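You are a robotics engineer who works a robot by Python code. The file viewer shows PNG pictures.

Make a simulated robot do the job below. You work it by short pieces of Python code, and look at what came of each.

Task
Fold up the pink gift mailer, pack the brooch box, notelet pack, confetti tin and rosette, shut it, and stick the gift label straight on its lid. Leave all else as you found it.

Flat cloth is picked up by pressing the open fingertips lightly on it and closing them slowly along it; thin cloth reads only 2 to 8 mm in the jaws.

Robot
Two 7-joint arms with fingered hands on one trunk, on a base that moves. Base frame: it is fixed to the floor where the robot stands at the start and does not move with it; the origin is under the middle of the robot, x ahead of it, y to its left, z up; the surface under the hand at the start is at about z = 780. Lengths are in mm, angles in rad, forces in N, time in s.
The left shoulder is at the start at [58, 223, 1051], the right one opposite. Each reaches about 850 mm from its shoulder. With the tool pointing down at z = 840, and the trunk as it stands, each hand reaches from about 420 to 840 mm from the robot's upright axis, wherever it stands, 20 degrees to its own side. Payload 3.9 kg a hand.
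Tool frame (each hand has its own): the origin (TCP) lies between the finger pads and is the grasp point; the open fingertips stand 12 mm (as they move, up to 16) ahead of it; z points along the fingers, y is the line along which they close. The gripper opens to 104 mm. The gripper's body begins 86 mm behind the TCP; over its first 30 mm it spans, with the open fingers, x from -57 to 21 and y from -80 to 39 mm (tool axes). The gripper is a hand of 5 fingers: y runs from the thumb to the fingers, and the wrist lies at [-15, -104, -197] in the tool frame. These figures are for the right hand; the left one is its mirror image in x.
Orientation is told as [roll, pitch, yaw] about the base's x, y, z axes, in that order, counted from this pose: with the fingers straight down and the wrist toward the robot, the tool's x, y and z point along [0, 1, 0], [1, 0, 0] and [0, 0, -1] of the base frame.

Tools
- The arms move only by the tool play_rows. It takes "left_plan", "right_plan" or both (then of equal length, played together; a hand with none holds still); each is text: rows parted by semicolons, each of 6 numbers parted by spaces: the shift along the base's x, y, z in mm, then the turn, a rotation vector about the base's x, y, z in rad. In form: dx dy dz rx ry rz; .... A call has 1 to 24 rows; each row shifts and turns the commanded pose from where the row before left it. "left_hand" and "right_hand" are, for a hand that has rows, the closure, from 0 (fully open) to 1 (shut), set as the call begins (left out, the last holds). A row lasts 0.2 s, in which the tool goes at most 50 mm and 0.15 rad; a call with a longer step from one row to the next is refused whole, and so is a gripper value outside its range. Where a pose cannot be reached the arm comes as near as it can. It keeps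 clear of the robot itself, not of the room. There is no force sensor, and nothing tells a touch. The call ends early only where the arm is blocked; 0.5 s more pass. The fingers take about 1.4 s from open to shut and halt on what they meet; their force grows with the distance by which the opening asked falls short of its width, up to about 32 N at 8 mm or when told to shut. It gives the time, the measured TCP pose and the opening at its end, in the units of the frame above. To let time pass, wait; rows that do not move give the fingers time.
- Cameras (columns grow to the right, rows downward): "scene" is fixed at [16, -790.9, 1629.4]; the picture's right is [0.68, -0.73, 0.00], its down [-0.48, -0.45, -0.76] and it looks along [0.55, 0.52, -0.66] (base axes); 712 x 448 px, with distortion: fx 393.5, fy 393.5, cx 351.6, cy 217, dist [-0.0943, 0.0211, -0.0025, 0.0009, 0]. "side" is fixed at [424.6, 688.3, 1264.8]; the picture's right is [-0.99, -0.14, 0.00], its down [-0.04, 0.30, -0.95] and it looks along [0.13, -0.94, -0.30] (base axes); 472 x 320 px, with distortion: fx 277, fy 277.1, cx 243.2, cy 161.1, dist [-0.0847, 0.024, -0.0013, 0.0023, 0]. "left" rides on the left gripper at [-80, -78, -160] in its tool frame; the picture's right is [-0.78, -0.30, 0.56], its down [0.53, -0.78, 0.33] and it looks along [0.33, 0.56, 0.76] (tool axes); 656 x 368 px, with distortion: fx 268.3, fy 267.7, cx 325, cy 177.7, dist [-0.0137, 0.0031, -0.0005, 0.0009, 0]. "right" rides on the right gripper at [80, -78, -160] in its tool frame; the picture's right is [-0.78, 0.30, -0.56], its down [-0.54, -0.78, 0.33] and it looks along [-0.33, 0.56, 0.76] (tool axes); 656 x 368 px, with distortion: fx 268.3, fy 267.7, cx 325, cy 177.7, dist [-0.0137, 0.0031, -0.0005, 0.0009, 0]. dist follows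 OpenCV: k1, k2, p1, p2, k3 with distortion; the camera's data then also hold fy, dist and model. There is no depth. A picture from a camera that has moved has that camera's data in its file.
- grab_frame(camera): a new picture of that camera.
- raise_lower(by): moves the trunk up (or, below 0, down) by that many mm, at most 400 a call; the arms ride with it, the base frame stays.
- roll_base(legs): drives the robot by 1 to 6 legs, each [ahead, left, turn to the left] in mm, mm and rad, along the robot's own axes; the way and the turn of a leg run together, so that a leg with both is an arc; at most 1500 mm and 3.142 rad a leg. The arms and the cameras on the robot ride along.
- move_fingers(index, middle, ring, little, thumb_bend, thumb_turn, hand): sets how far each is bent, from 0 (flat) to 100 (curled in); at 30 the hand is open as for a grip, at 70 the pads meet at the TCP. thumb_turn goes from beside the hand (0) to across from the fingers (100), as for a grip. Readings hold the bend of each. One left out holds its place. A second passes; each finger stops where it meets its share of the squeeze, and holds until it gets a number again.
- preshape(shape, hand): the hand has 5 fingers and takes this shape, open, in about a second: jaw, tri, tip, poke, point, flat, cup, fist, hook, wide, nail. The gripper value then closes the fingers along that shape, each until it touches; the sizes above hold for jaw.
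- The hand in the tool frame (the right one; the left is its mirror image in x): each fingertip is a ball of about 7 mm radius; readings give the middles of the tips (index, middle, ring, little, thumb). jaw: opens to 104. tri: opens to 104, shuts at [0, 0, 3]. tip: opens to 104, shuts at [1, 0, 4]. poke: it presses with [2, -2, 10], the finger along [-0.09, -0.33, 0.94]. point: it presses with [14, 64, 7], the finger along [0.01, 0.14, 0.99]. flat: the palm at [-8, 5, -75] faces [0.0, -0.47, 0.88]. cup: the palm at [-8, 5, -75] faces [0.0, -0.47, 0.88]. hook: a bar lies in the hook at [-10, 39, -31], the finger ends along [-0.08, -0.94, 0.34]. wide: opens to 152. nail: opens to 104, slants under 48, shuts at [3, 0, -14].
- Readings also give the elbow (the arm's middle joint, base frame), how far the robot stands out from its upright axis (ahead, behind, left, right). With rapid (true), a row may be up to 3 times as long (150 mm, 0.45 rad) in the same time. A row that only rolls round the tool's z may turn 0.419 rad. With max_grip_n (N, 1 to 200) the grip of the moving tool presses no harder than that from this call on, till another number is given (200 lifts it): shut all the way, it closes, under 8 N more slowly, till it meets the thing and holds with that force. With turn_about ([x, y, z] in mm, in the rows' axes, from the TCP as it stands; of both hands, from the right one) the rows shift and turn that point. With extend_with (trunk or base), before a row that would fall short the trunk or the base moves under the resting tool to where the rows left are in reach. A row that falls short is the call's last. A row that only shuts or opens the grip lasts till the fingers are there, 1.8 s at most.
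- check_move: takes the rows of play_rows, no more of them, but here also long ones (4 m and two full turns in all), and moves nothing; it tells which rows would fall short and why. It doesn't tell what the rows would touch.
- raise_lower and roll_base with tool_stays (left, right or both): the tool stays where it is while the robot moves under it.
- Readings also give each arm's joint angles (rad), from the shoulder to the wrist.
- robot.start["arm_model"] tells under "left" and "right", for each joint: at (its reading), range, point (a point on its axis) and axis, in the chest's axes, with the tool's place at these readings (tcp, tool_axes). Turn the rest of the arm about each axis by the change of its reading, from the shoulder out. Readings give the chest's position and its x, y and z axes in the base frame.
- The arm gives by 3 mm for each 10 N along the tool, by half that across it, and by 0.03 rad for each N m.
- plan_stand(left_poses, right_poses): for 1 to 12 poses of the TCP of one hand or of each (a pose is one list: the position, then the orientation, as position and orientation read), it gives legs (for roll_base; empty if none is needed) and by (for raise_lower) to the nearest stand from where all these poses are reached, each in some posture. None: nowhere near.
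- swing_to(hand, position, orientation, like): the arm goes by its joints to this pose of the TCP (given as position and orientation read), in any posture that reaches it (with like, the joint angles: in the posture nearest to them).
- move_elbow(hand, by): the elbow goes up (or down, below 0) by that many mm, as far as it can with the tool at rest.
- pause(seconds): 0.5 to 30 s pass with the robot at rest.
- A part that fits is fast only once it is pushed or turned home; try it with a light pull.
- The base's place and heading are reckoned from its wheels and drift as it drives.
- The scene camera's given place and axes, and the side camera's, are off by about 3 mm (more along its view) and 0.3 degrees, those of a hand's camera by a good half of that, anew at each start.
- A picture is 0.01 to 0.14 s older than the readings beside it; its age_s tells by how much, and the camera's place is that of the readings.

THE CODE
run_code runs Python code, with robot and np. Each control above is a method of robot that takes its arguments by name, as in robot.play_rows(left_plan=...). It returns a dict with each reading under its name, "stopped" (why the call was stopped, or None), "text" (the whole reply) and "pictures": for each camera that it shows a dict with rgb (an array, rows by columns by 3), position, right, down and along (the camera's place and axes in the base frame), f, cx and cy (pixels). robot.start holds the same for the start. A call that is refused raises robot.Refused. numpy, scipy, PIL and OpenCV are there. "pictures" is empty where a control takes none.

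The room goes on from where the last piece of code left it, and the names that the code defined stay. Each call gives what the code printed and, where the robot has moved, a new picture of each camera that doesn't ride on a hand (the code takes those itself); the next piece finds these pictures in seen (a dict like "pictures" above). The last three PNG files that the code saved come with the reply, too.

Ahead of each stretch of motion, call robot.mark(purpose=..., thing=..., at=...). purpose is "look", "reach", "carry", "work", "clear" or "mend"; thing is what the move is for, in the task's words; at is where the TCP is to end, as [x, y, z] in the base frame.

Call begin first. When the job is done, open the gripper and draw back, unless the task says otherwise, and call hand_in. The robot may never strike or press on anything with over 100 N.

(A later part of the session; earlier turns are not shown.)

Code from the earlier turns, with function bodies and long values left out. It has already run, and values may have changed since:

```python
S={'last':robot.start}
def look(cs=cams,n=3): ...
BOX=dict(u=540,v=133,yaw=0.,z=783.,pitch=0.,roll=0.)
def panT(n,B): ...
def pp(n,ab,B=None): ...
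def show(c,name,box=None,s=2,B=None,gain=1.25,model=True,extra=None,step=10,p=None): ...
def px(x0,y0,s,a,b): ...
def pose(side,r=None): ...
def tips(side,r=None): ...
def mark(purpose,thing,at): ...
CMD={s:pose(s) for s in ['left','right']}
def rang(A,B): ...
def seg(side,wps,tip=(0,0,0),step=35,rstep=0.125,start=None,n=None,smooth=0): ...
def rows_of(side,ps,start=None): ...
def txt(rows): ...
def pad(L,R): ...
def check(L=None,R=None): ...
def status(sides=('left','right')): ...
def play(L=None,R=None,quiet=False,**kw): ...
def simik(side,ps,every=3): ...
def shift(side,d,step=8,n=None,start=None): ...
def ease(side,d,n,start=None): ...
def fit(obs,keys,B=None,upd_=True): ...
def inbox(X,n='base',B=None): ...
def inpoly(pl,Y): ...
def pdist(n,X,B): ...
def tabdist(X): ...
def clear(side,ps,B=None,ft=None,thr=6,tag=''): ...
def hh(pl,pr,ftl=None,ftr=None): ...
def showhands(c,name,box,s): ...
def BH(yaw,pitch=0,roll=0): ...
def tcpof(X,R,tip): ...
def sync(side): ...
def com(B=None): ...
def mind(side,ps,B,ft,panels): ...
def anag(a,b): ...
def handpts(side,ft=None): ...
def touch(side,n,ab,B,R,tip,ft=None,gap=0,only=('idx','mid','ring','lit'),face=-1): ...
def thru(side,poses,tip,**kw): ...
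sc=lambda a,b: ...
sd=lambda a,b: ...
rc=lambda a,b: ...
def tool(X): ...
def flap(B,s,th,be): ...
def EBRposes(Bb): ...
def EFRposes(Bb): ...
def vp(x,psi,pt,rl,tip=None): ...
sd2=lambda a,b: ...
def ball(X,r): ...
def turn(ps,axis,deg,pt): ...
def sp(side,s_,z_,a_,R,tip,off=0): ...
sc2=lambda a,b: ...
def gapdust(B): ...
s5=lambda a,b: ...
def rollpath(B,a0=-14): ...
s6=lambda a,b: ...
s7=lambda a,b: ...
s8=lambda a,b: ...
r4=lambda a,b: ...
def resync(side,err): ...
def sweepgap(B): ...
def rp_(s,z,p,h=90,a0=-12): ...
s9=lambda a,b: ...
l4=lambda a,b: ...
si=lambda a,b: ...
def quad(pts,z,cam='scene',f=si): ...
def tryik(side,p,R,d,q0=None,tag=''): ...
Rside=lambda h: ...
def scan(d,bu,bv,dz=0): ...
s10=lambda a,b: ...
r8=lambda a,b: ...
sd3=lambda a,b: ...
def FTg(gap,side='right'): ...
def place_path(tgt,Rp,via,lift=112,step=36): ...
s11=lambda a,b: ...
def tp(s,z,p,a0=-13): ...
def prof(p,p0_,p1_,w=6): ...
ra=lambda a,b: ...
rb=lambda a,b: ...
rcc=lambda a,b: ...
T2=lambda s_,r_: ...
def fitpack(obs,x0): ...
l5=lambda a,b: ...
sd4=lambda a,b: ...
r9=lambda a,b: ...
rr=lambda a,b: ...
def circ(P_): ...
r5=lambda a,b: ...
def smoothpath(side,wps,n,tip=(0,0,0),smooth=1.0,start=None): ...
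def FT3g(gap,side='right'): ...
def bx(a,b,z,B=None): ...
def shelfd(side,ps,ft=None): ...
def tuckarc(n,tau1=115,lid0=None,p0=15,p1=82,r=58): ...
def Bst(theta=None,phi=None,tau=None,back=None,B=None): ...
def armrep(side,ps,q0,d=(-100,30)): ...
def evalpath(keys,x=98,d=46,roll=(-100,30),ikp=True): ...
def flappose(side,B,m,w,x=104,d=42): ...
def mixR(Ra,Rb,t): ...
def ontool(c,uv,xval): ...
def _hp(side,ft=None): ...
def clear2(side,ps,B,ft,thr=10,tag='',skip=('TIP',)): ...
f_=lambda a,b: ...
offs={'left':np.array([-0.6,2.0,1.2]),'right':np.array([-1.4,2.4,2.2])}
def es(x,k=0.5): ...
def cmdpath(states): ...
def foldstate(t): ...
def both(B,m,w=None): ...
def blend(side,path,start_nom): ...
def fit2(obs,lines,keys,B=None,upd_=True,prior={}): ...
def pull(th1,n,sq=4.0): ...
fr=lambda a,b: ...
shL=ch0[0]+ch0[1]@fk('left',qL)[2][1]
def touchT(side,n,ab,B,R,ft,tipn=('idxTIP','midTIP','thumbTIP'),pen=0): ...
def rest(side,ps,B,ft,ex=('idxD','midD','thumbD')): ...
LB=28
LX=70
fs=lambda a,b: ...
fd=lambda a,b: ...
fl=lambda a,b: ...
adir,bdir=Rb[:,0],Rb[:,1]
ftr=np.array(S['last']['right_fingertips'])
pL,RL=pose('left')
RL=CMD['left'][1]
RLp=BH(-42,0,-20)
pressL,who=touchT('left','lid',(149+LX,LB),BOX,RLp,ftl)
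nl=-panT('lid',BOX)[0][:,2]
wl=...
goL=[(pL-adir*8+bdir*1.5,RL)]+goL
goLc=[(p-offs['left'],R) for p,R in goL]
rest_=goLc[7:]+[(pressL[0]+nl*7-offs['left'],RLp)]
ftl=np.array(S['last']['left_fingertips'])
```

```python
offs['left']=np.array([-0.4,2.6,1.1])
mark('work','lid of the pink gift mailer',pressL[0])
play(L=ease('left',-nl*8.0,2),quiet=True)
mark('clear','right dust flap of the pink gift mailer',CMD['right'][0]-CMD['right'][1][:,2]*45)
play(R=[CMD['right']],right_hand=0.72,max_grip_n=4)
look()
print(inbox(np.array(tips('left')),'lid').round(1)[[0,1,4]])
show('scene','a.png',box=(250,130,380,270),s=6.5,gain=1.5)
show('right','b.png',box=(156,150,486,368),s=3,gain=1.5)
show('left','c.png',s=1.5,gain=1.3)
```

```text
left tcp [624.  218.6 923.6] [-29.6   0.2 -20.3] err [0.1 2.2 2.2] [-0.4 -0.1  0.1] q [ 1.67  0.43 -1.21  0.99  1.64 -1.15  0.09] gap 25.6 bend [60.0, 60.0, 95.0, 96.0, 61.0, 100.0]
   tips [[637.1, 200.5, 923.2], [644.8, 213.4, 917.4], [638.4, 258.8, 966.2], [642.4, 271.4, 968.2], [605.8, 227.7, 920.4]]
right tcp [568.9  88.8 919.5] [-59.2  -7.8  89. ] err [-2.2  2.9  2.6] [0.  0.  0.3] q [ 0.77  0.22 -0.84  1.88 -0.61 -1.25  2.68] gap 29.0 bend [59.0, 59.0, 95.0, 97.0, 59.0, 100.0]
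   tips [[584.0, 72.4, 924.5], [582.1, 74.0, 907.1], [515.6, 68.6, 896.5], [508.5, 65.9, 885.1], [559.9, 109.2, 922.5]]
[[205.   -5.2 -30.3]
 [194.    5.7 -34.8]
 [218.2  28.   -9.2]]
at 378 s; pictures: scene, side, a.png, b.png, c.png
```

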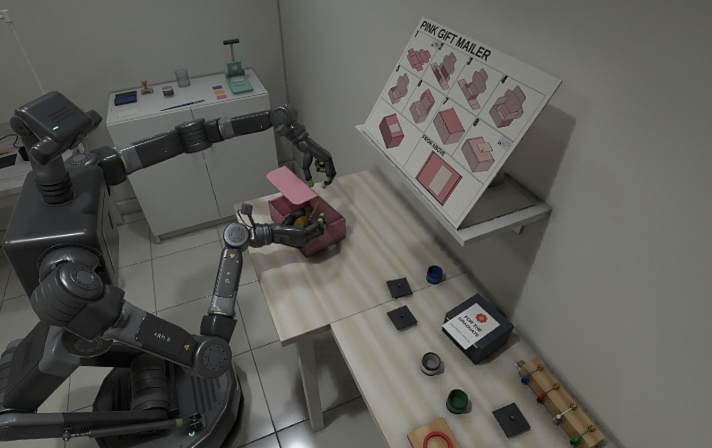

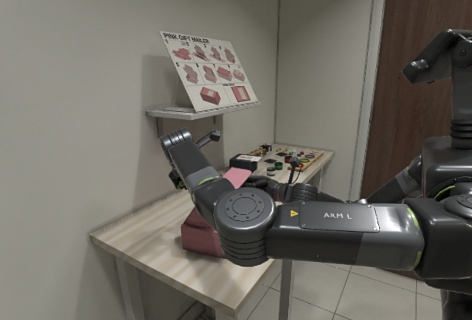

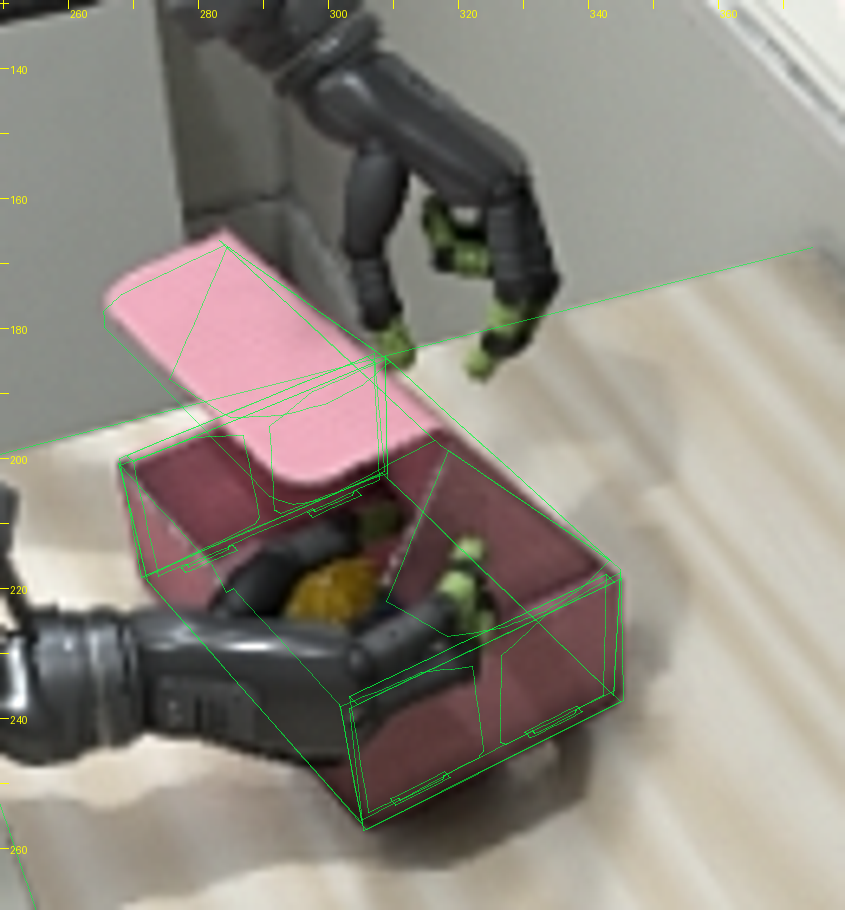

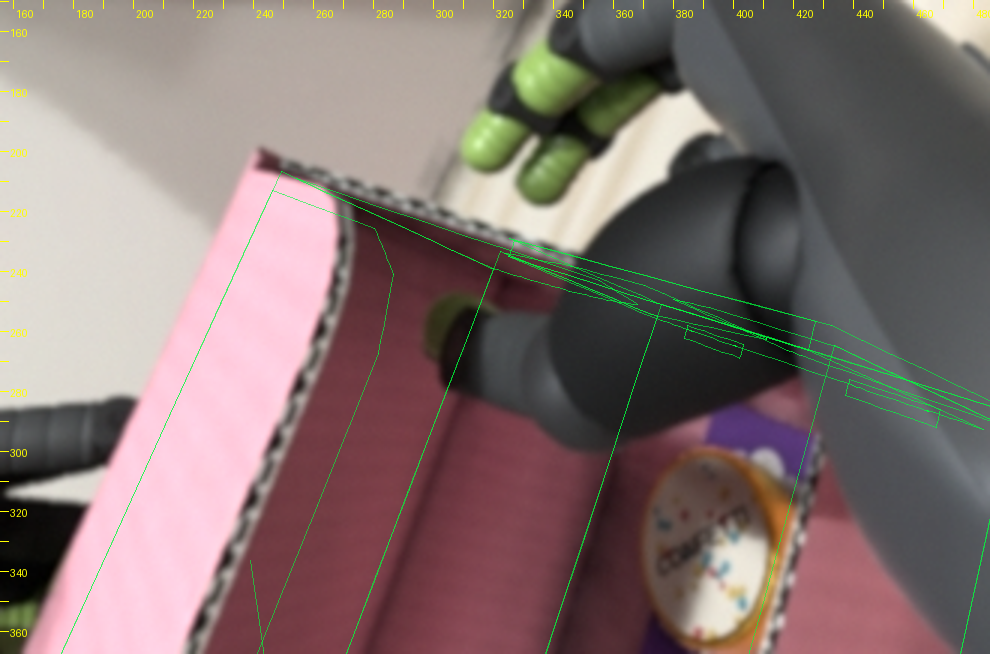

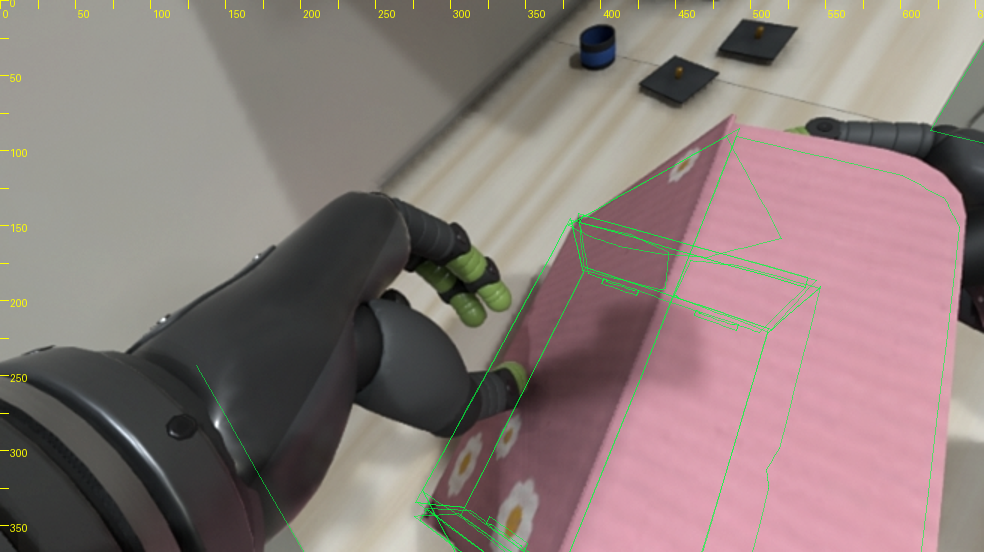

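```python
fs=lambda a,b: px(250,130,6.5,a,b); fr=lambda a,b: px(156,150,3,a,b); fl=lambda a,b: px(0,0,1.5,a,b)
obs=[('right',fr(258,150),'lid',(289,-97,-1)),('left',fl(733,115),'lid',(289,-97,-1)),('scene',fs(224,228),'lid',(289,97,-1)),('scene',fs(622,703),'base',(73,-110.8,-1)),('scene',fs(366,830),'base',(-73,-110.8,-1)),('scene',fs(120,462),'front',(-149.5,105.5)),('left',fl(575,218),'back',(149,-104,-1)),('left',fl(422,512),'back',(149,104,-1))]
lines=[('right',fr(790,560),'front',(-149.5,-105),(-149.5,105)),('right',fr(270,460),'tuck',(360,-76),(360,76)),('left',fl(953,400),'tuck',(360,-76),(360,76)),('left',fl(565,545),'lid',(289,-97,-1),(289,97,-1)),('right',fr(425,490),'lid',(149,-97,1),(149,97,1)),('right',fr(590,530),'base',(70,-104,1),(70,104,1))]
fit2(obs,lines,['u','v','yaw','back','lid','tuck','front'])
Rb,_=panT('base',BOX); adir,bdir=Rb[:,0],Rb[:,1]
print(inbox(np.array(tips('left')),'lid').round(1)[[0,1,4]])
ftl=np.array(S['last']['left_fingertips']); ftr=np.array(S['last']['right_fingertips'])
pR,RR=pose('right'); RR=CMD['right'][1]
RRp=BH(0,50,0); RB=-15; ftp=FT3g(42)
B42=Bst(42,87,57)
pushR,_=touchT('right','tuck',(288+50,RB),B42,RRp,ftp,tipn=('idxTIP','midTIP'))
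wr=[(pR-adir*25-bdir*7+[0,0,1],RR),(pR-adir*52-bdir*24+[0,0,4],RR),(bx(-112,-128,160),mixR(RR,RRp,0.3)),(bx(-130,-75,188),mixR(RR,RRp,0.72)),(pushR[0]-adir*14+[0,0,27],mixR(RR,RRp,0.98)),(pushR[0]+[0,0,14],RRp)]
goR=[(pR-adir*9-bdir*2.5,RR)]+seg('right',wr,step=24,rstep=0.14,smooth=0.6,start=(pR,RR))
for i,ps in enumerate(goR): clear2('right',ps,BOX if i<9 else B42,ftr if i<3 else ftp,thr=18,tag='R%d %s %s'%(i,inbox(ps[0]).round(),hh(pose('left'),ps,ftl,ftp)),skip=('none',))
goRc=[(p-offs['right'],R) for p,R in goR]
t=check(R=goRc)
```

```text
{'u': 570.9, 'v': 190.6, 'yaw': 12.9, 'back': 88.5, 'lid': 36.8, 'tuck': 57.8, 'front': 85.5} res [-1.4, 2.4, 2.0, -0.8, -0.5, 0.2, 0.3, 0.1, -0.0, 1.0, -1.3, 1.0, -0.6, 0.9, 0.1, -2.8, -0.2, -0.4, -0.4, 0.6, -2.1, -0.0]
[[203.8  -5.1 -30.7]
 [193.1   5.7 -35.9]
 [215.7  28.3  -9.2]]
R0 [ -34. -101.  137.] idxTIP-thumbTIP 111 | front:litM 9i; earFR:litP 10o; dustR:idxTIP 14o; dustR:midTIP 11o; dustR:thumbTIP 12i; outR:litP 7o; spR:litP 7o; inR:litM 10i
R1 [ -46. -106.  138.] idxTIP-thumbTIP 124 | front:litP 12o; earFR:litP 13o; dustR:idxTIP 18o; dustR:midTIP 15o; dustR:thumbTIP 12i; outR:litP 11o; spR:litP 12o; inR:litP 16i
R2 [ -66. -116.  139.] idxTIP-thumbTIP 147 | 
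R3 [ -81. -123.  143.] thumbD-thumbTIP 162 | 
R4 [ -90. -125.  148.] thumbB-thumbTIP 170 | 
R5 [ -99. -126.  153.] thumbB-thumbTIP 178 | 
R6 [-108. -127.  158.] thumbB-thumbTIP 186 | 
R7 [-114. -122.  163.] thumbB-thumbTIP 188 | 
R8 [-117. -112.  168.] thumbB-thumbTIP 186 | 
R9 [-121. -103.  173.] thumbB-thumbTIP 184 | 
R10 [-124.  -93.  179.] thumbB-idxTIP 179 | 
R11 [-127.  -83.  184.] thumbB-idxTIP 172 | 
R12 [-128.  -72.  188.] cam-idxP 162 | 
R13 [-121.  -57.  188.] cam-idxP 142 | 
R14 [-114.  -41.  189.] cam-idxP 122 | 
R15 [-106.  -28.  188.] cam-idxP 105 | 
R16 [-92. -23. 176.] thumbB-idxTIP 97 | tuck:idxTIP 14o; tuck:midTIP 14o; tuck:thumbTIP 15i
every row is in reach
right fingertips at the last pose, as now bent (base frame): [[531.0, -48.0, 973.0], [528.0, -64.0, 973.0], [462.0, -69.0, 991.0], [455.0, -80.0, 995.0], [501.0, -51.0, 940.0]]
at 378 s; pictures: scene, side
```

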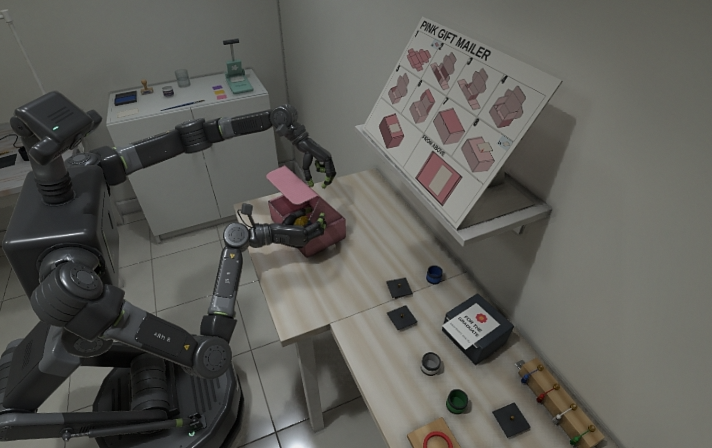

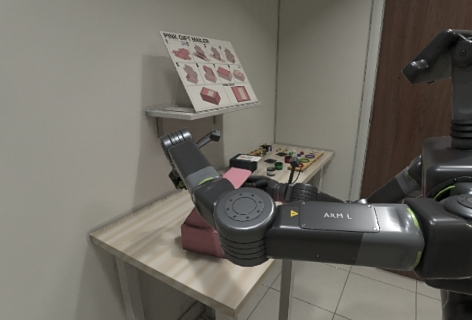

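```python
def lidpath(th_from,ths,start=None,R1=None):
    p,R=start or CMD['left']; h=pp('lid',(149,0)); tip=ftl[4]; X=p+R@tip; out=[]
    for k,th in enumerate(ths):
        Rk=R if R1 is None else mixR(R,R1,(k+1)/len(ths))
        Y=turn((X,R),-bdir,th-th_from,h)[0]; out.append((Y-Rk@tip,Rk))
    return out
thc=BOX['lid']+BOX['back']-90; n=len(goRc)
ths=[thc+(43.5-thc)*es(np.clip((k-3)/7,0,1)) for k in range(n)]
Lp=lidpath(thc,ths)
mark('reach','tuck flap of the pink gift mailer',goRc[-1][0])
play(L=Lp,R=goRc,right_hand=0.6)
BOX.update(Bst(43,87,57.5))
look()
print(inbox(np.array(tips('left')),'lid').round(1)[[0,1,4]]); print(inbox(np.array(tips('right')),'tuck').round(1)[[0,1,4]])
show('scene','a.png',box=(250,130,380,270),s=6.5,gain=1.5)
show('right','b.png',s=1.5,gain=1.3)
show('left','c.png',s=1.5,gain=1.3)
```

```text
left tcp [613.8 216.4 918. ] [-29.6   0.1 -20.2] err [-2.3  1.7  1.7] [-0.3  0.   0.1] q [ 1.66  0.45 -1.22  1.06  1.62 -1.13  0.13] gap 27.1 bend [60.0, 60.0, 95.0, 96.0, 60.0, 100.0]
   tips [[626.9, 198.3, 917.5], [634.7, 211.2, 911.8], [628.4, 256.5, 960.7], [632.3, 269.1, 962.6], [594.0, 226.4, 914.8]]
right tcp [487.6 146.7 960.5] [12.7 50.   0.1] err [-0.5  1.9  3.3] [ 0.1  0.1 -0.1] q [ 1.3   0.41 -1.29  2.17 -0.2  -1.46  1.26] gap 40.5 bend [54.0, 54.0, 95.0, 96.0, 55.0, 100.0]
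   tips [[506.9, 158.9, 979.0], [509.6, 142.9, 979.8], [447.3, 111.6, 990.2], [443.8, 100.0, 994.3], [472.1, 143.0, 936.6]]
[[202.2  -5.  -26.3]
 [190.8   5.8 -30. ]
 [217.8  29.7  -5.6]]
[[332.2 -16.7 -25.1]
 [332.9 -32.9 -26.1]
 [376.7 -24.3   9.7]]
at 382 s; pictures: scene, side, a.png, b.png, c.png
```

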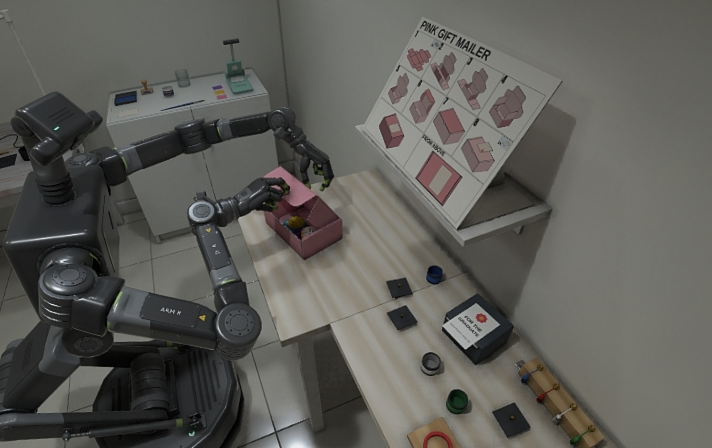

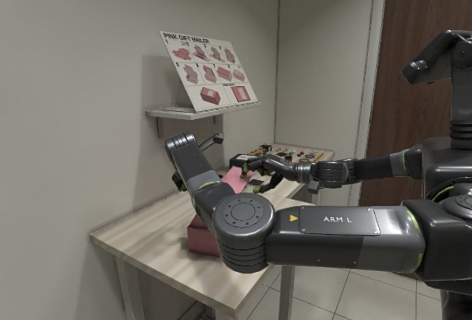

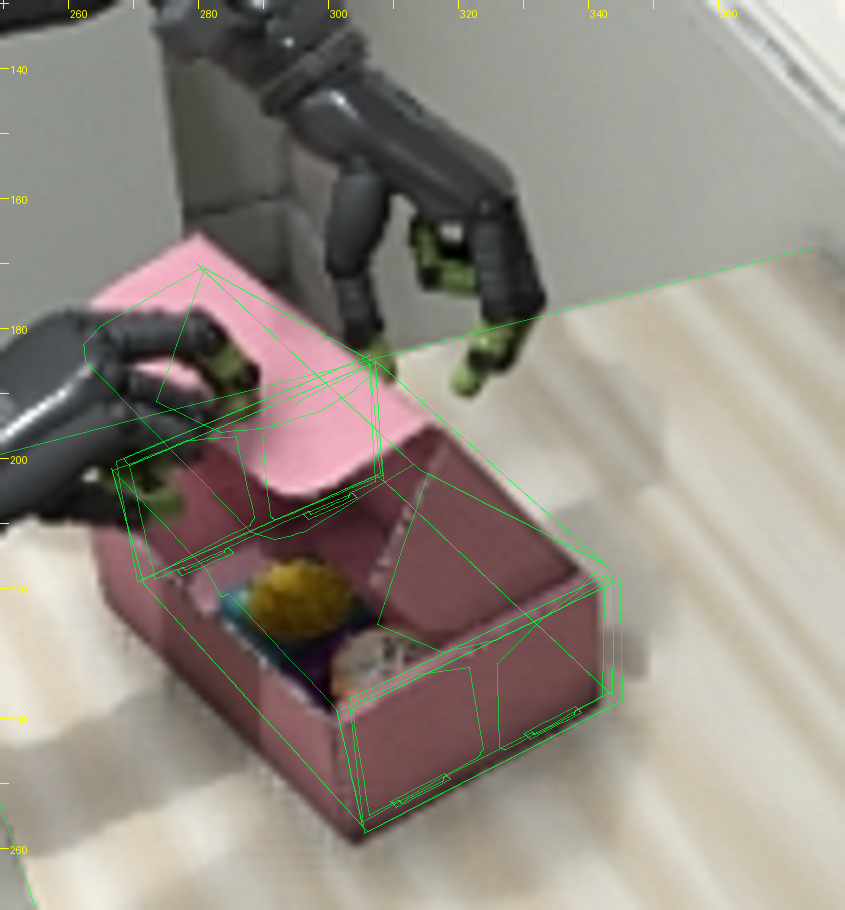

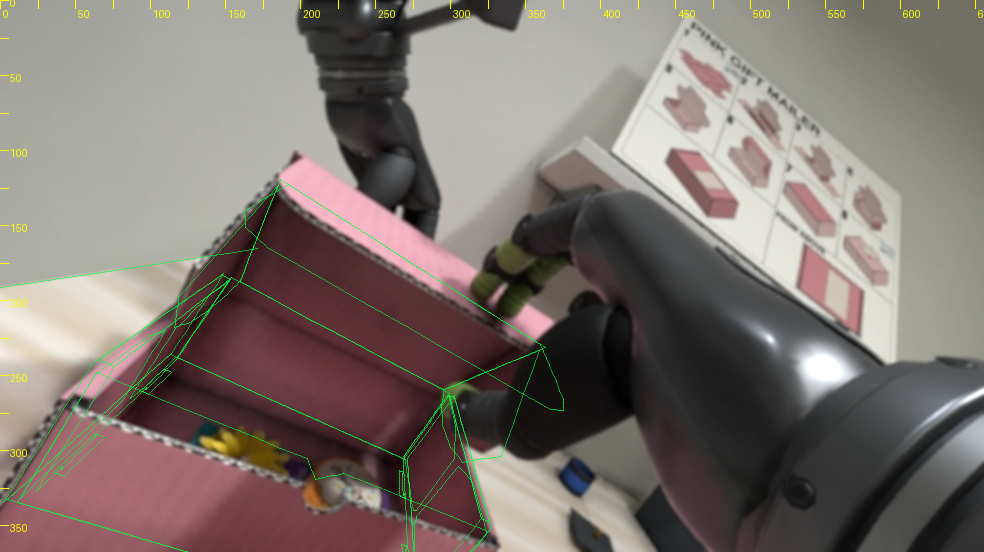

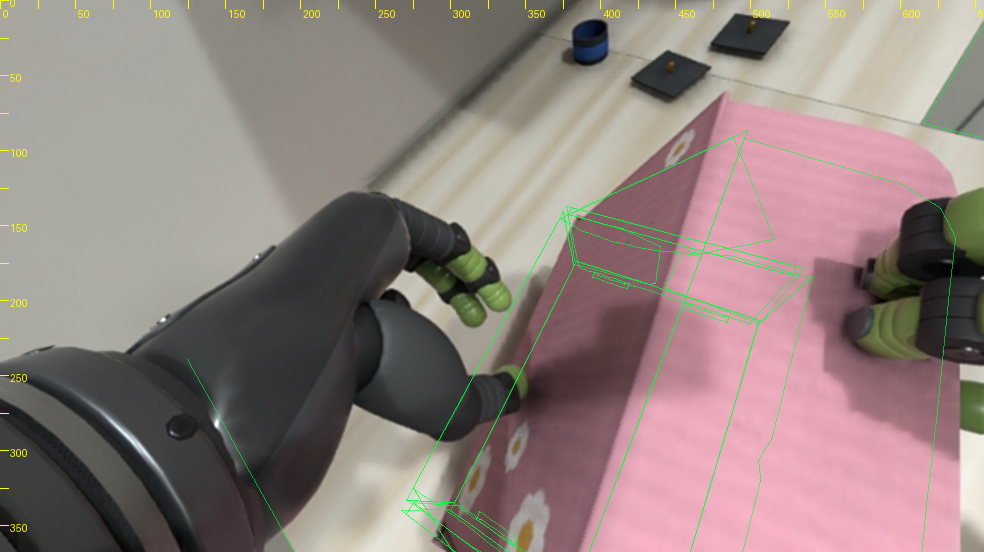

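```python
fs=lambda a,b: px(250,130,6.5,a,b); fr=lambda a,b: px(0,0,1.5,a,b); fl=fr
obs=[('right',fr(297,152),'lid',(289,97,-1)),('left',fl(725,92),'lid',(289,-97,-1)),('scene',fs(198,232),'lid',(289,97,-1)),('scene',fs(437,425),'lid',(289,-97,-1)),('scene',fs(603,702),'base',(73,-110.8,-1)),('scene',fs(358,845),'base',(-73,-110.8,-1)),('scene',fs(105,598),'base',(-73,110.8,-1)),('left',fl(575,218),'back',(149,-104,-1)),('left',fl(433,540),'back',(149,104,-1)),('right',fr(68,405),'front',(-149.5,105.5)),('right',fr(497,545),'front',(-149.5,-105.5))]
lines=[('right',fr(400,258),'tuck',(360,-76),(360,76)),('left',fl(960,480),'tuck',(360,-76),(360,76)),('left',fl(570,545),'lid',(289,-97,-1),(289,97,-1))]
BOX.update(Bst(33,87,57.5))
fit2(obs,lines,['u','v','yaw','back','lid','tuck','front'])
Rb,_=panT('base',BOX); adir,bdir=Rb[:,0],Rb[:,1]
print(inbox(np.array(tips('left')),'lid').round(1)[[0,1,4]]); print(inbox(np.array(tips('right')),'tuck').round(1)[[0,1,4]])
ftl=np.array(S['last']['left_fingertips']); ftr=np.array(S['last']['right_fingertips'])
clear2('left',pose('left'),BOX,ftl,thr=12,skip=('none',)); print(rest('left',pose('left'),BOX,ftl))
show('scene','a.png',box=(260,160,370,270),s=8,gain=1.5)
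show('right','b.png',box=(0,130,400,368),s=2.5,gain=1.6)
show('left','c.png',box=(250,180,450,368),s=4.5,gain=1.7,model=False)
```

```text
{'u': 558.3, 'v': 189.1, 'yaw': 16.0, 'back': 91.7, 'lid': 28.8, 'tuck': 66.2, 'front': 83.9} res [1.7, -2.7, -1.4, -2.8, -0.6, -0.9, 0.5, -0.8, 0.5, 0.2, -0.2, 0.1, 0.3, 0.1, -0.8, 2.1, -0.5, -4.6, -0.1, -1.0, -0.9, 1.1, 1.4, 0.5, 0.6]
[[ 1.982e+02 -1.010e+01 -2.840e+01]
 [ 1.877e+02  2.000e-01 -3.500e+01]
 [ 2.080e+02  2.600e+01 -6.500e+00]]
[[344.  -14.9  -5.1]
 [345.6 -31.   -6.2]
 [386.5 -20.5  32.5]]
 | lid:thumbTIP -2o
(np.float64(-0.07559669983581085), 'lid:thumbD')
at 382 s; pictures: a.png, b.png, c.png
```

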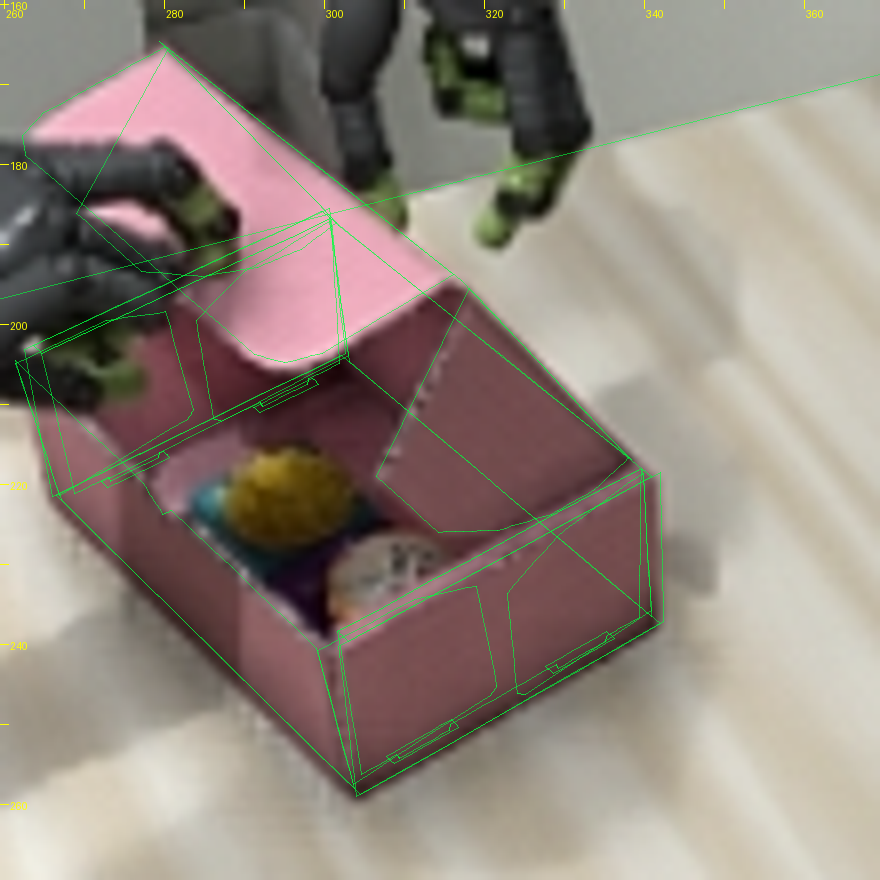

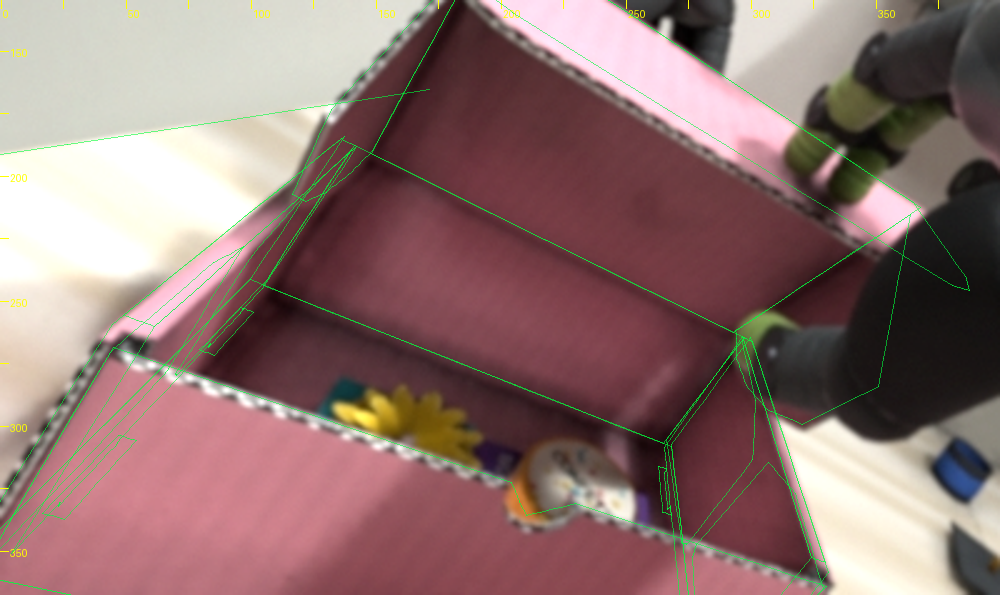

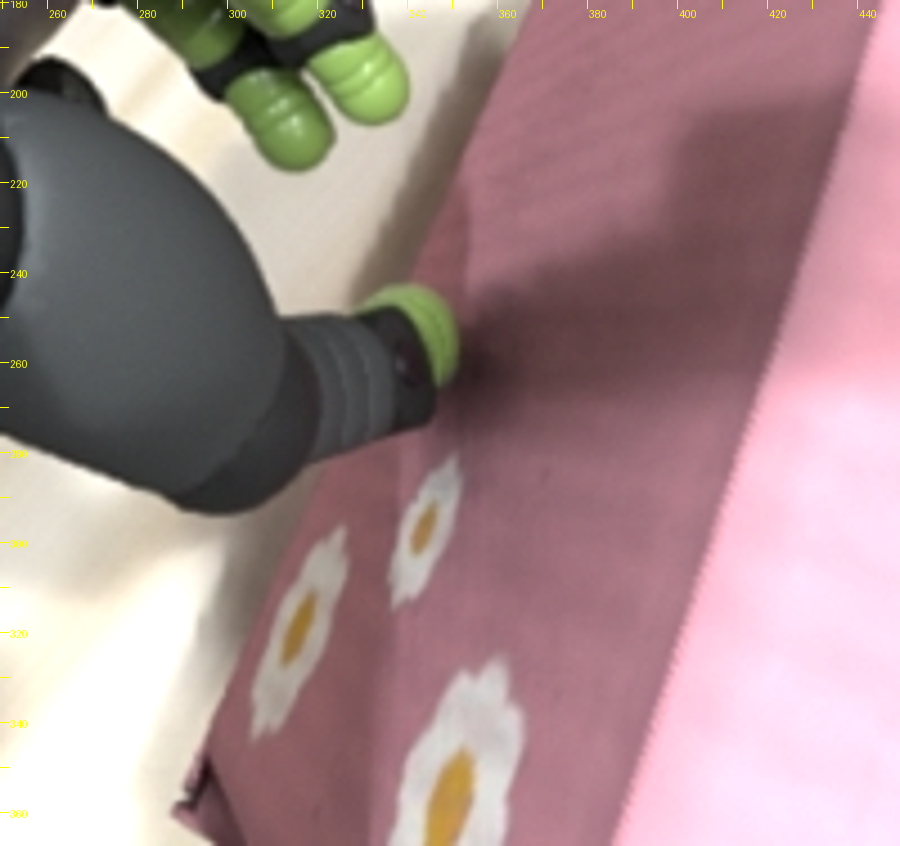

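```python
BOX['tuck']=67.5
tipR=(ftr[0]+ftr[1])/2
def Rtarget(B,r_,b_,R,off=7.3):
    return tcpof(pp('tuck',(288+r_,b_,-off),B),R,tipR)
thc=BOX['lid']+BOX['back']-90
RRp=BH(0,50,0)
now=inbox(pose('right')[0]+pose('right')[1]@tipR,'tuck'); print(now,thc)
offs['right']=np.array([-0.8,2.0,2.6])
st=[(thc,62,56,-8,10),(thc,62,56,14,10),(thc,66,56,22,7.3)]
for k in range(1,8):
    t=es(k/7,0.4); st.append((thc+(45-thc)*t,66+(93-66)*t,56-5*t,22,7.3))
Rp=[];ths=[]
for th,ta,r_,b_,of in st:
    B=Bst(th,87,ta); ps=Rtarget(B,r_,b_,RRp,of); Rp.append((ps[0]-offs['right'],ps[1])); ths.append(th)
Lp=lidpath(thc,ths)
for (th,ta,r_,b_,of),a,b in zip(st,Lp,Rp):
    B=Bst(th,87,ta); clear2('right',(b[0]+offs['right'],b[1]),B,ftr,thr=14,tag='%.0f %.0f R%s L%s %s'%(th,ta,inbox(b[0]).round(),inbox(a[0]).round(),hh(a,b,ftl,ftr)))
print(inbox(CMD['right'][0]))
t=check(L=Lp,R=Rp)
show('side','a.png',box=(150,150,290,280),s=6.5,gain=1.5)
```

```text
[344.66330381 -22.96482086  -6.92389494] 30.5
30 62 R[-79. -10. 183.] L[ 63.   9. 133.] cam-idxP 82 | tuck:idxTIP 2o; tuck:midTIP 3o
30 62 R[-79.  12. 183.] L[ 63.   9. 133.] cam-midP 72 | tuck:idxTIP 2o; tuck:midTIP 3o
30 66 R[-79.  20. 177.] L[ 63.   9. 133.] cam-midP 74 | tuck:idxTIP -1o; tuck:midTIP -0o
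32 69 R[-81.  20. 171.] L[ 61.   9. 133.] thumbB-idxTIP 76 | tuck:idxTIP -1o; tuck:midTIP -0o
34 72 R[-84.  20. 164.] L[ 60.   9. 132.] thumbB-idxTIP 75 | tuck:idxTIP -1o; tuck:midTIP 0o
36 77 R[-87.  20. 154.] L[ 57.   9. 131.] thumbB-idxTIP 75 | tuck:idxTIP -1o; tuck:midTIP 0o
39 82 R[-89.  20. 143.] L[ 55.   9. 129.] thumbB-idxTIP 75 | tuck:idxTIP -1o; tuck:midTIP 0o
42 87 R[-90.  20. 133.] L[ 53.   9. 128.] thumbB-idxTIP 74 | tuck:idxTIP -1o; tuck:midTIP 0o
44 90 R[-90.  20. 126.] L[ 51.   9. 127.] thumbB-idxTIP 74 | tuck:idxTIP -1o; tuck:midTIP 0o
45 93 R[-90.  20. 121.] L[ 50.   9. 126.] thumbB-idxTIP 74 | tuck:idxTIP -1o; tuck:midTIP 0o
[-79.69328213 -23.22705744 174.16724509]
every row is in reach
left fingertips at the last pose, as now bent (base frame): [[651.0, -59.0, 910.0], [663.0, -49.0, 904.0], [676.0, -6.0, 954.0], [684.0, 3.0, 955.0], [632.0, -20.0, 908.0]]
right fingertips at the last pose, as now bent (base frame): [[530.0, -3.0, 926.0], [528.0, -20.0, 926.0], [459.0, -28.0, 937.0], [452.0, -38.0, 941.0], [492.0, -6.0, 883.0]]
at 382 s; pictures: scene, side, a.png
```

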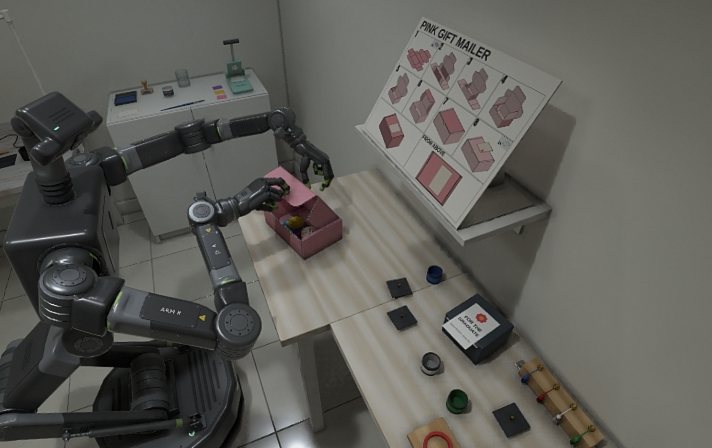

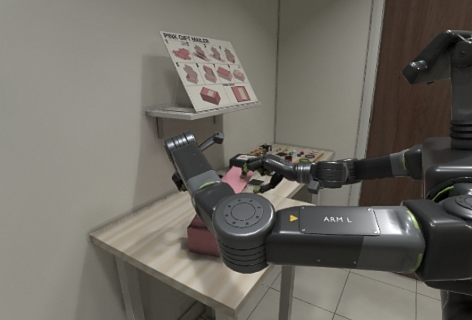

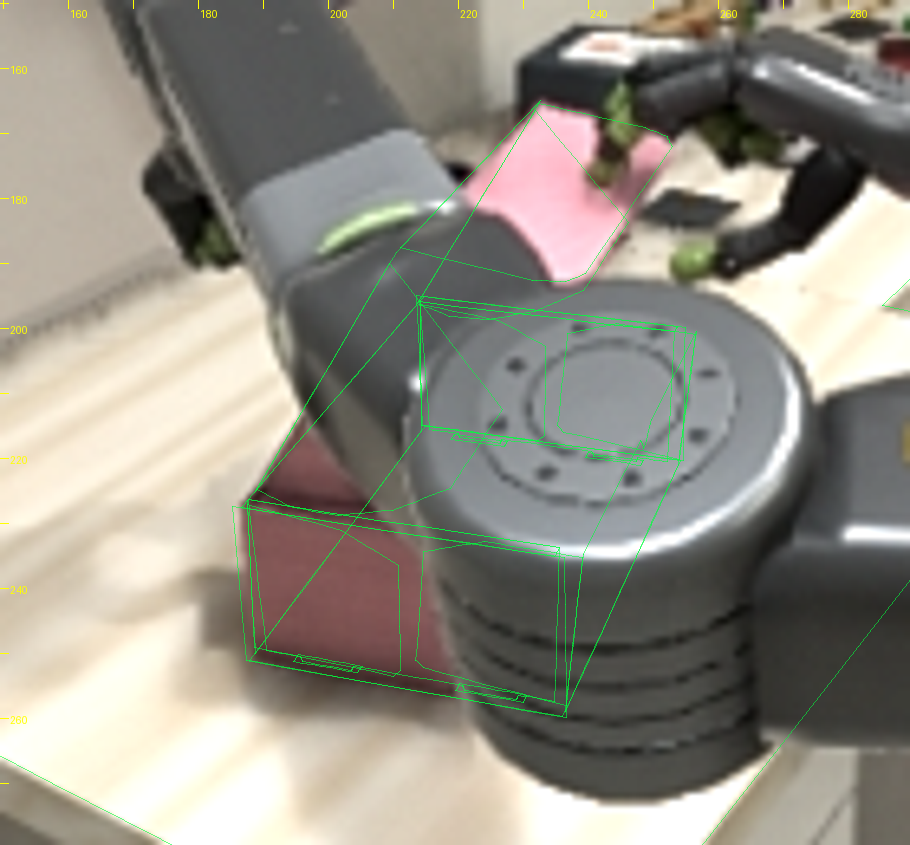

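```python
st=[(thc,64,56,-6,7.5),(thc,65,56,12,7.5),(thc+.5,68,56,21,7.3)]
for k in range(1,8):
    t=es(k/7,0.4); st.append((thc+.5+(44.5-thc)*t,68+(93-68)*t,56-5*t,22,7.3))
Rp=[];ths=[]
for i,(th,ta,r_,b_,of) in enumerate(st):
    B=Bst(th,87,ta); ps=Rtarget(B,r_,b_,RRp,of); Rp.append((ps[0]-offs['right'],ps[1])); ths.append(max(thc,th-(1.5 if i<8 else 0.5)))
Lp=lidpath(thc,ths)
mark('work','tuck flap of the pink gift mailer',Rp[-1][0])
play(L=Lp,R=Rp)
BOX.update(Bst(45,87,93))
look()
print(inbox(np.array(tips('left')),'lid').round(1)[[0,1,4]]); print(inbox(np.array(tips('right')),'tuck').round(1)[[0,1,4]])
show('scene','a.png',box=(250,160,360,270),s=8,gain=1.5)
show('right','b.png',s=1.5,gain=1.3)
show('left','c.png',s=1.5,gain=1.3)
```

```text
left tcp [604.8 213.4 910.7] [-29.6   0.1 -20.2] err [0.2 2.1 1.4] [-0.3  0.   0.1] q [ 1.63  0.48 -1.22  1.13  1.6  -1.12  0.17] gap 27.0 bend [60.0, 60.0, 95.0, 96.0, 60.0, 100.0]
   tips [[617.9, 195.3, 910.2], [625.6, 208.2, 904.5], [619.3, 253.5, 953.4], [623.2, 266.1, 955.3], [586.5, 222.8, 908.0]]
right tcp [465.1 186.5 908.2] [16.1 49.8  0.1] err [-1.4  2.6  3.8] [-0.   0.2  0.2] q [ 1.2   0.34 -1.4   2.12 -0.36 -1.42  1.32] gap 41.4 bend [54.0, 55.0, 95.0, 96.0, 54.0, 100.0]
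   tips [[483.7, 199.8, 926.6], [487.6, 183.6, 926.2], [427.0, 149.1, 938.0], [424.2, 137.4, 942.1], [449.8, 181.9, 884.4]]
[[ 1.911e+02 -1.040e+01 -2.790e+01]
 [ 1.793e+02 -2.000e-01 -3.170e+01]
 [ 2.055e+02  2.460e+01 -1.040e+01]]
[[338.4  30.8  -7.7]
 [339.2  14.2  -8. ]
 [394.9  23.   -7.3]]
at 384 s; pictures: scene, side, a.png, b.png, c.png
```

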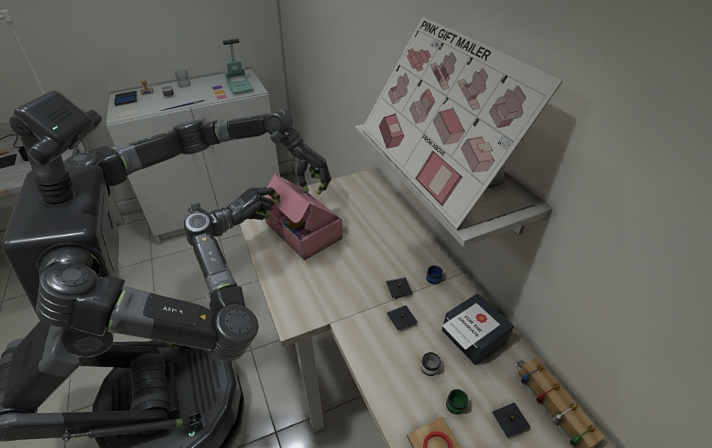

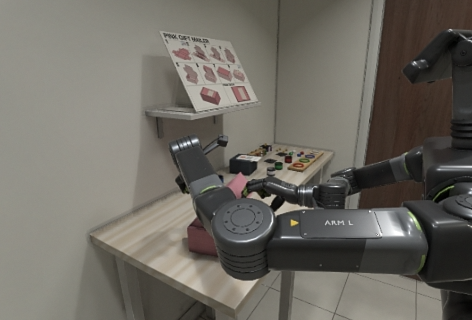

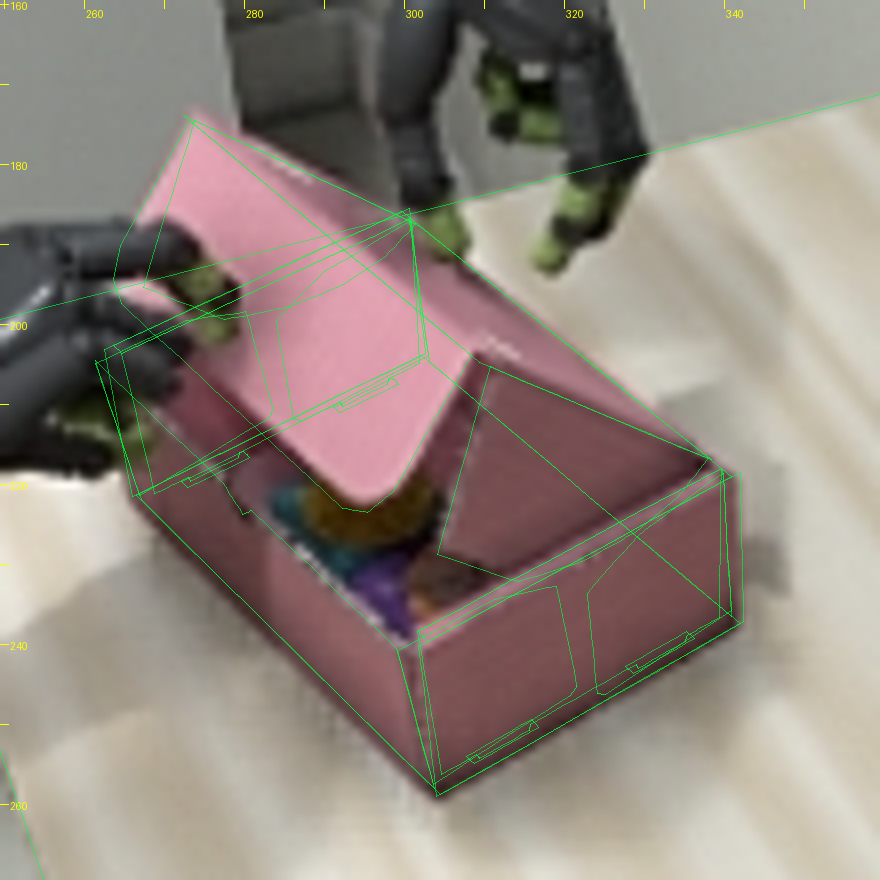

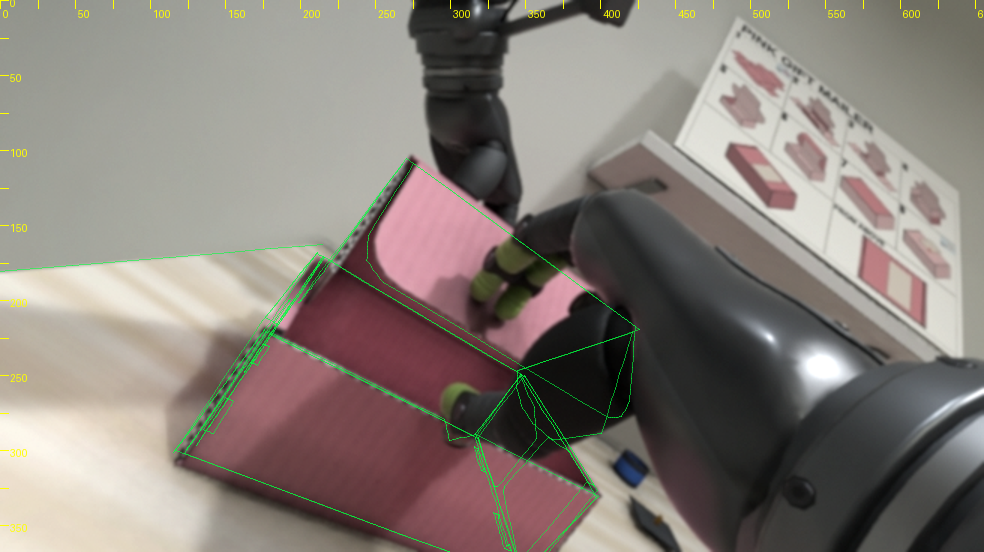

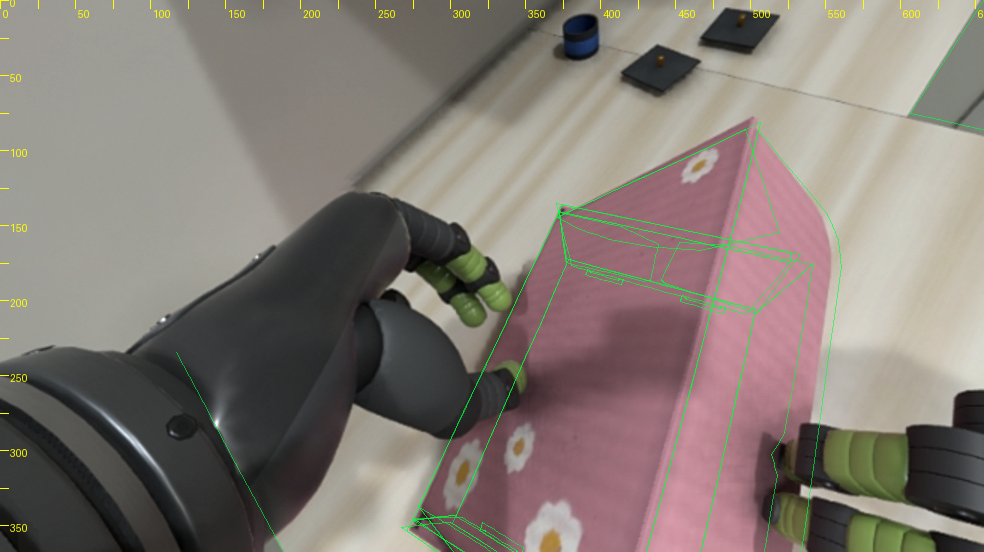

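```python
st=[]
for k in range(1,7):
    t=es(k/6,0.4); st.append((45+12*t,93+15.5*min(1,t*1.15),50.5-2.5*t,22,7.3))
Rp=[];ths=[]
for i,(th,ta,r_,b_,of) in enumerate(st):
    B=Bst(th,87,ta); ps=Rtarget(B,r_,b_,RRp,of); Rp.append((ps[0]-offs['right'],ps[1])); ths.append(th+0.5)
    clear2('right',ps,B,ftr,thr=14,tag='%.0f %.0f tip %s'%(th,ta,inbox(pp('tuck',(358,0),B)).round()))
Lp=lidpath(44.5,ths)
mark('work','tuck flap of the pink gift mailer',Rp[-1][0])
play(L=Lp,R=Rp)
BOX.update(Bst(57,87,108.5))
look()
print(inbox(np.array(tips('left')),'lid').round(1)[[0,1,4]]); print(inbox(np.array(tips('right')),'tuck').round(1)[[0,1,4]])
show('scene','a.png',box=(250,160,360,270),s=8,gain=1.5)
show('right','b.png',box=(100,100,440,368),s=3,gain=1.3)
show('left','c.png',s=1.5,gain=1.3)
```

```text
46 95 tip [-75.   0. 119.] | tuck:idxTIP -1o; tuck:midTIP 0o
48 98 tip [-74.   0. 112.] | tuck:idxTIP -1o; tuck:midTIP 0o
51 102 tip [-71.  -0. 103.] | tuck:idxTIP -1o; tuck:midTIP 0o
54 106 tip [-67.   0.  94.] | tuck:idxTIP -1o; tuck:midTIP 0o
56 108 tip [-65.  -0.  89.] | lid:midP 13i; tuck:idxTIP -1o; tuck:midTIP 0o
57 108 tip [-65.  -0.  86.] | lid:midP 12i; tuck:idxTIP -1o; tuck:midTIP 0o
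left tcp [595.5 210.3 902.1] [-29.7   0.2 -20.2] err [-0.2  1.5  1.8] [-0.2 -0.1 -0. ] q [ 1.61  0.5  -1.23  1.19  1.58 -1.1   0.21] gap 26.9 bend [60.0, 60.0, 95.0, 96.0, 60.0, 100.0]
   tips [[608.5, 192.2, 901.6], [616.3, 205.0, 895.9], [610.0, 250.3, 944.8], [613.9, 262.9, 946.8], [577.1, 219.5, 898.8]]
right tcp [466.7 186.8 873.7] [16.1 49.8  0.2] err [-1.9  2.3  3.5] [0.1 0.2 0.3] q [ 1.15  0.35 -1.45  2.07 -0.44 -1.37  1.38] gap 41.2 bend [54.0, 54.0, 95.0, 96.0, 54.0, 100.0]
   tips [[484.3, 200.6, 892.3], [489.2, 184.2, 892.1], [428.7, 149.3, 903.4], [425.9, 137.6, 907.5], [451.4, 182.2, 849.9]]
[[188.  -10.9 -23.5]
 [175.6  -0.7 -24.7]
 [205.4  24.   -8.8]]
[[335.8  31.4  -8.7]
 [335.9  14.3  -8.4]
 [386.   22.9 -33.6]]
at 386 s; pictures: scene, side, a.png, b.png, c.png
```

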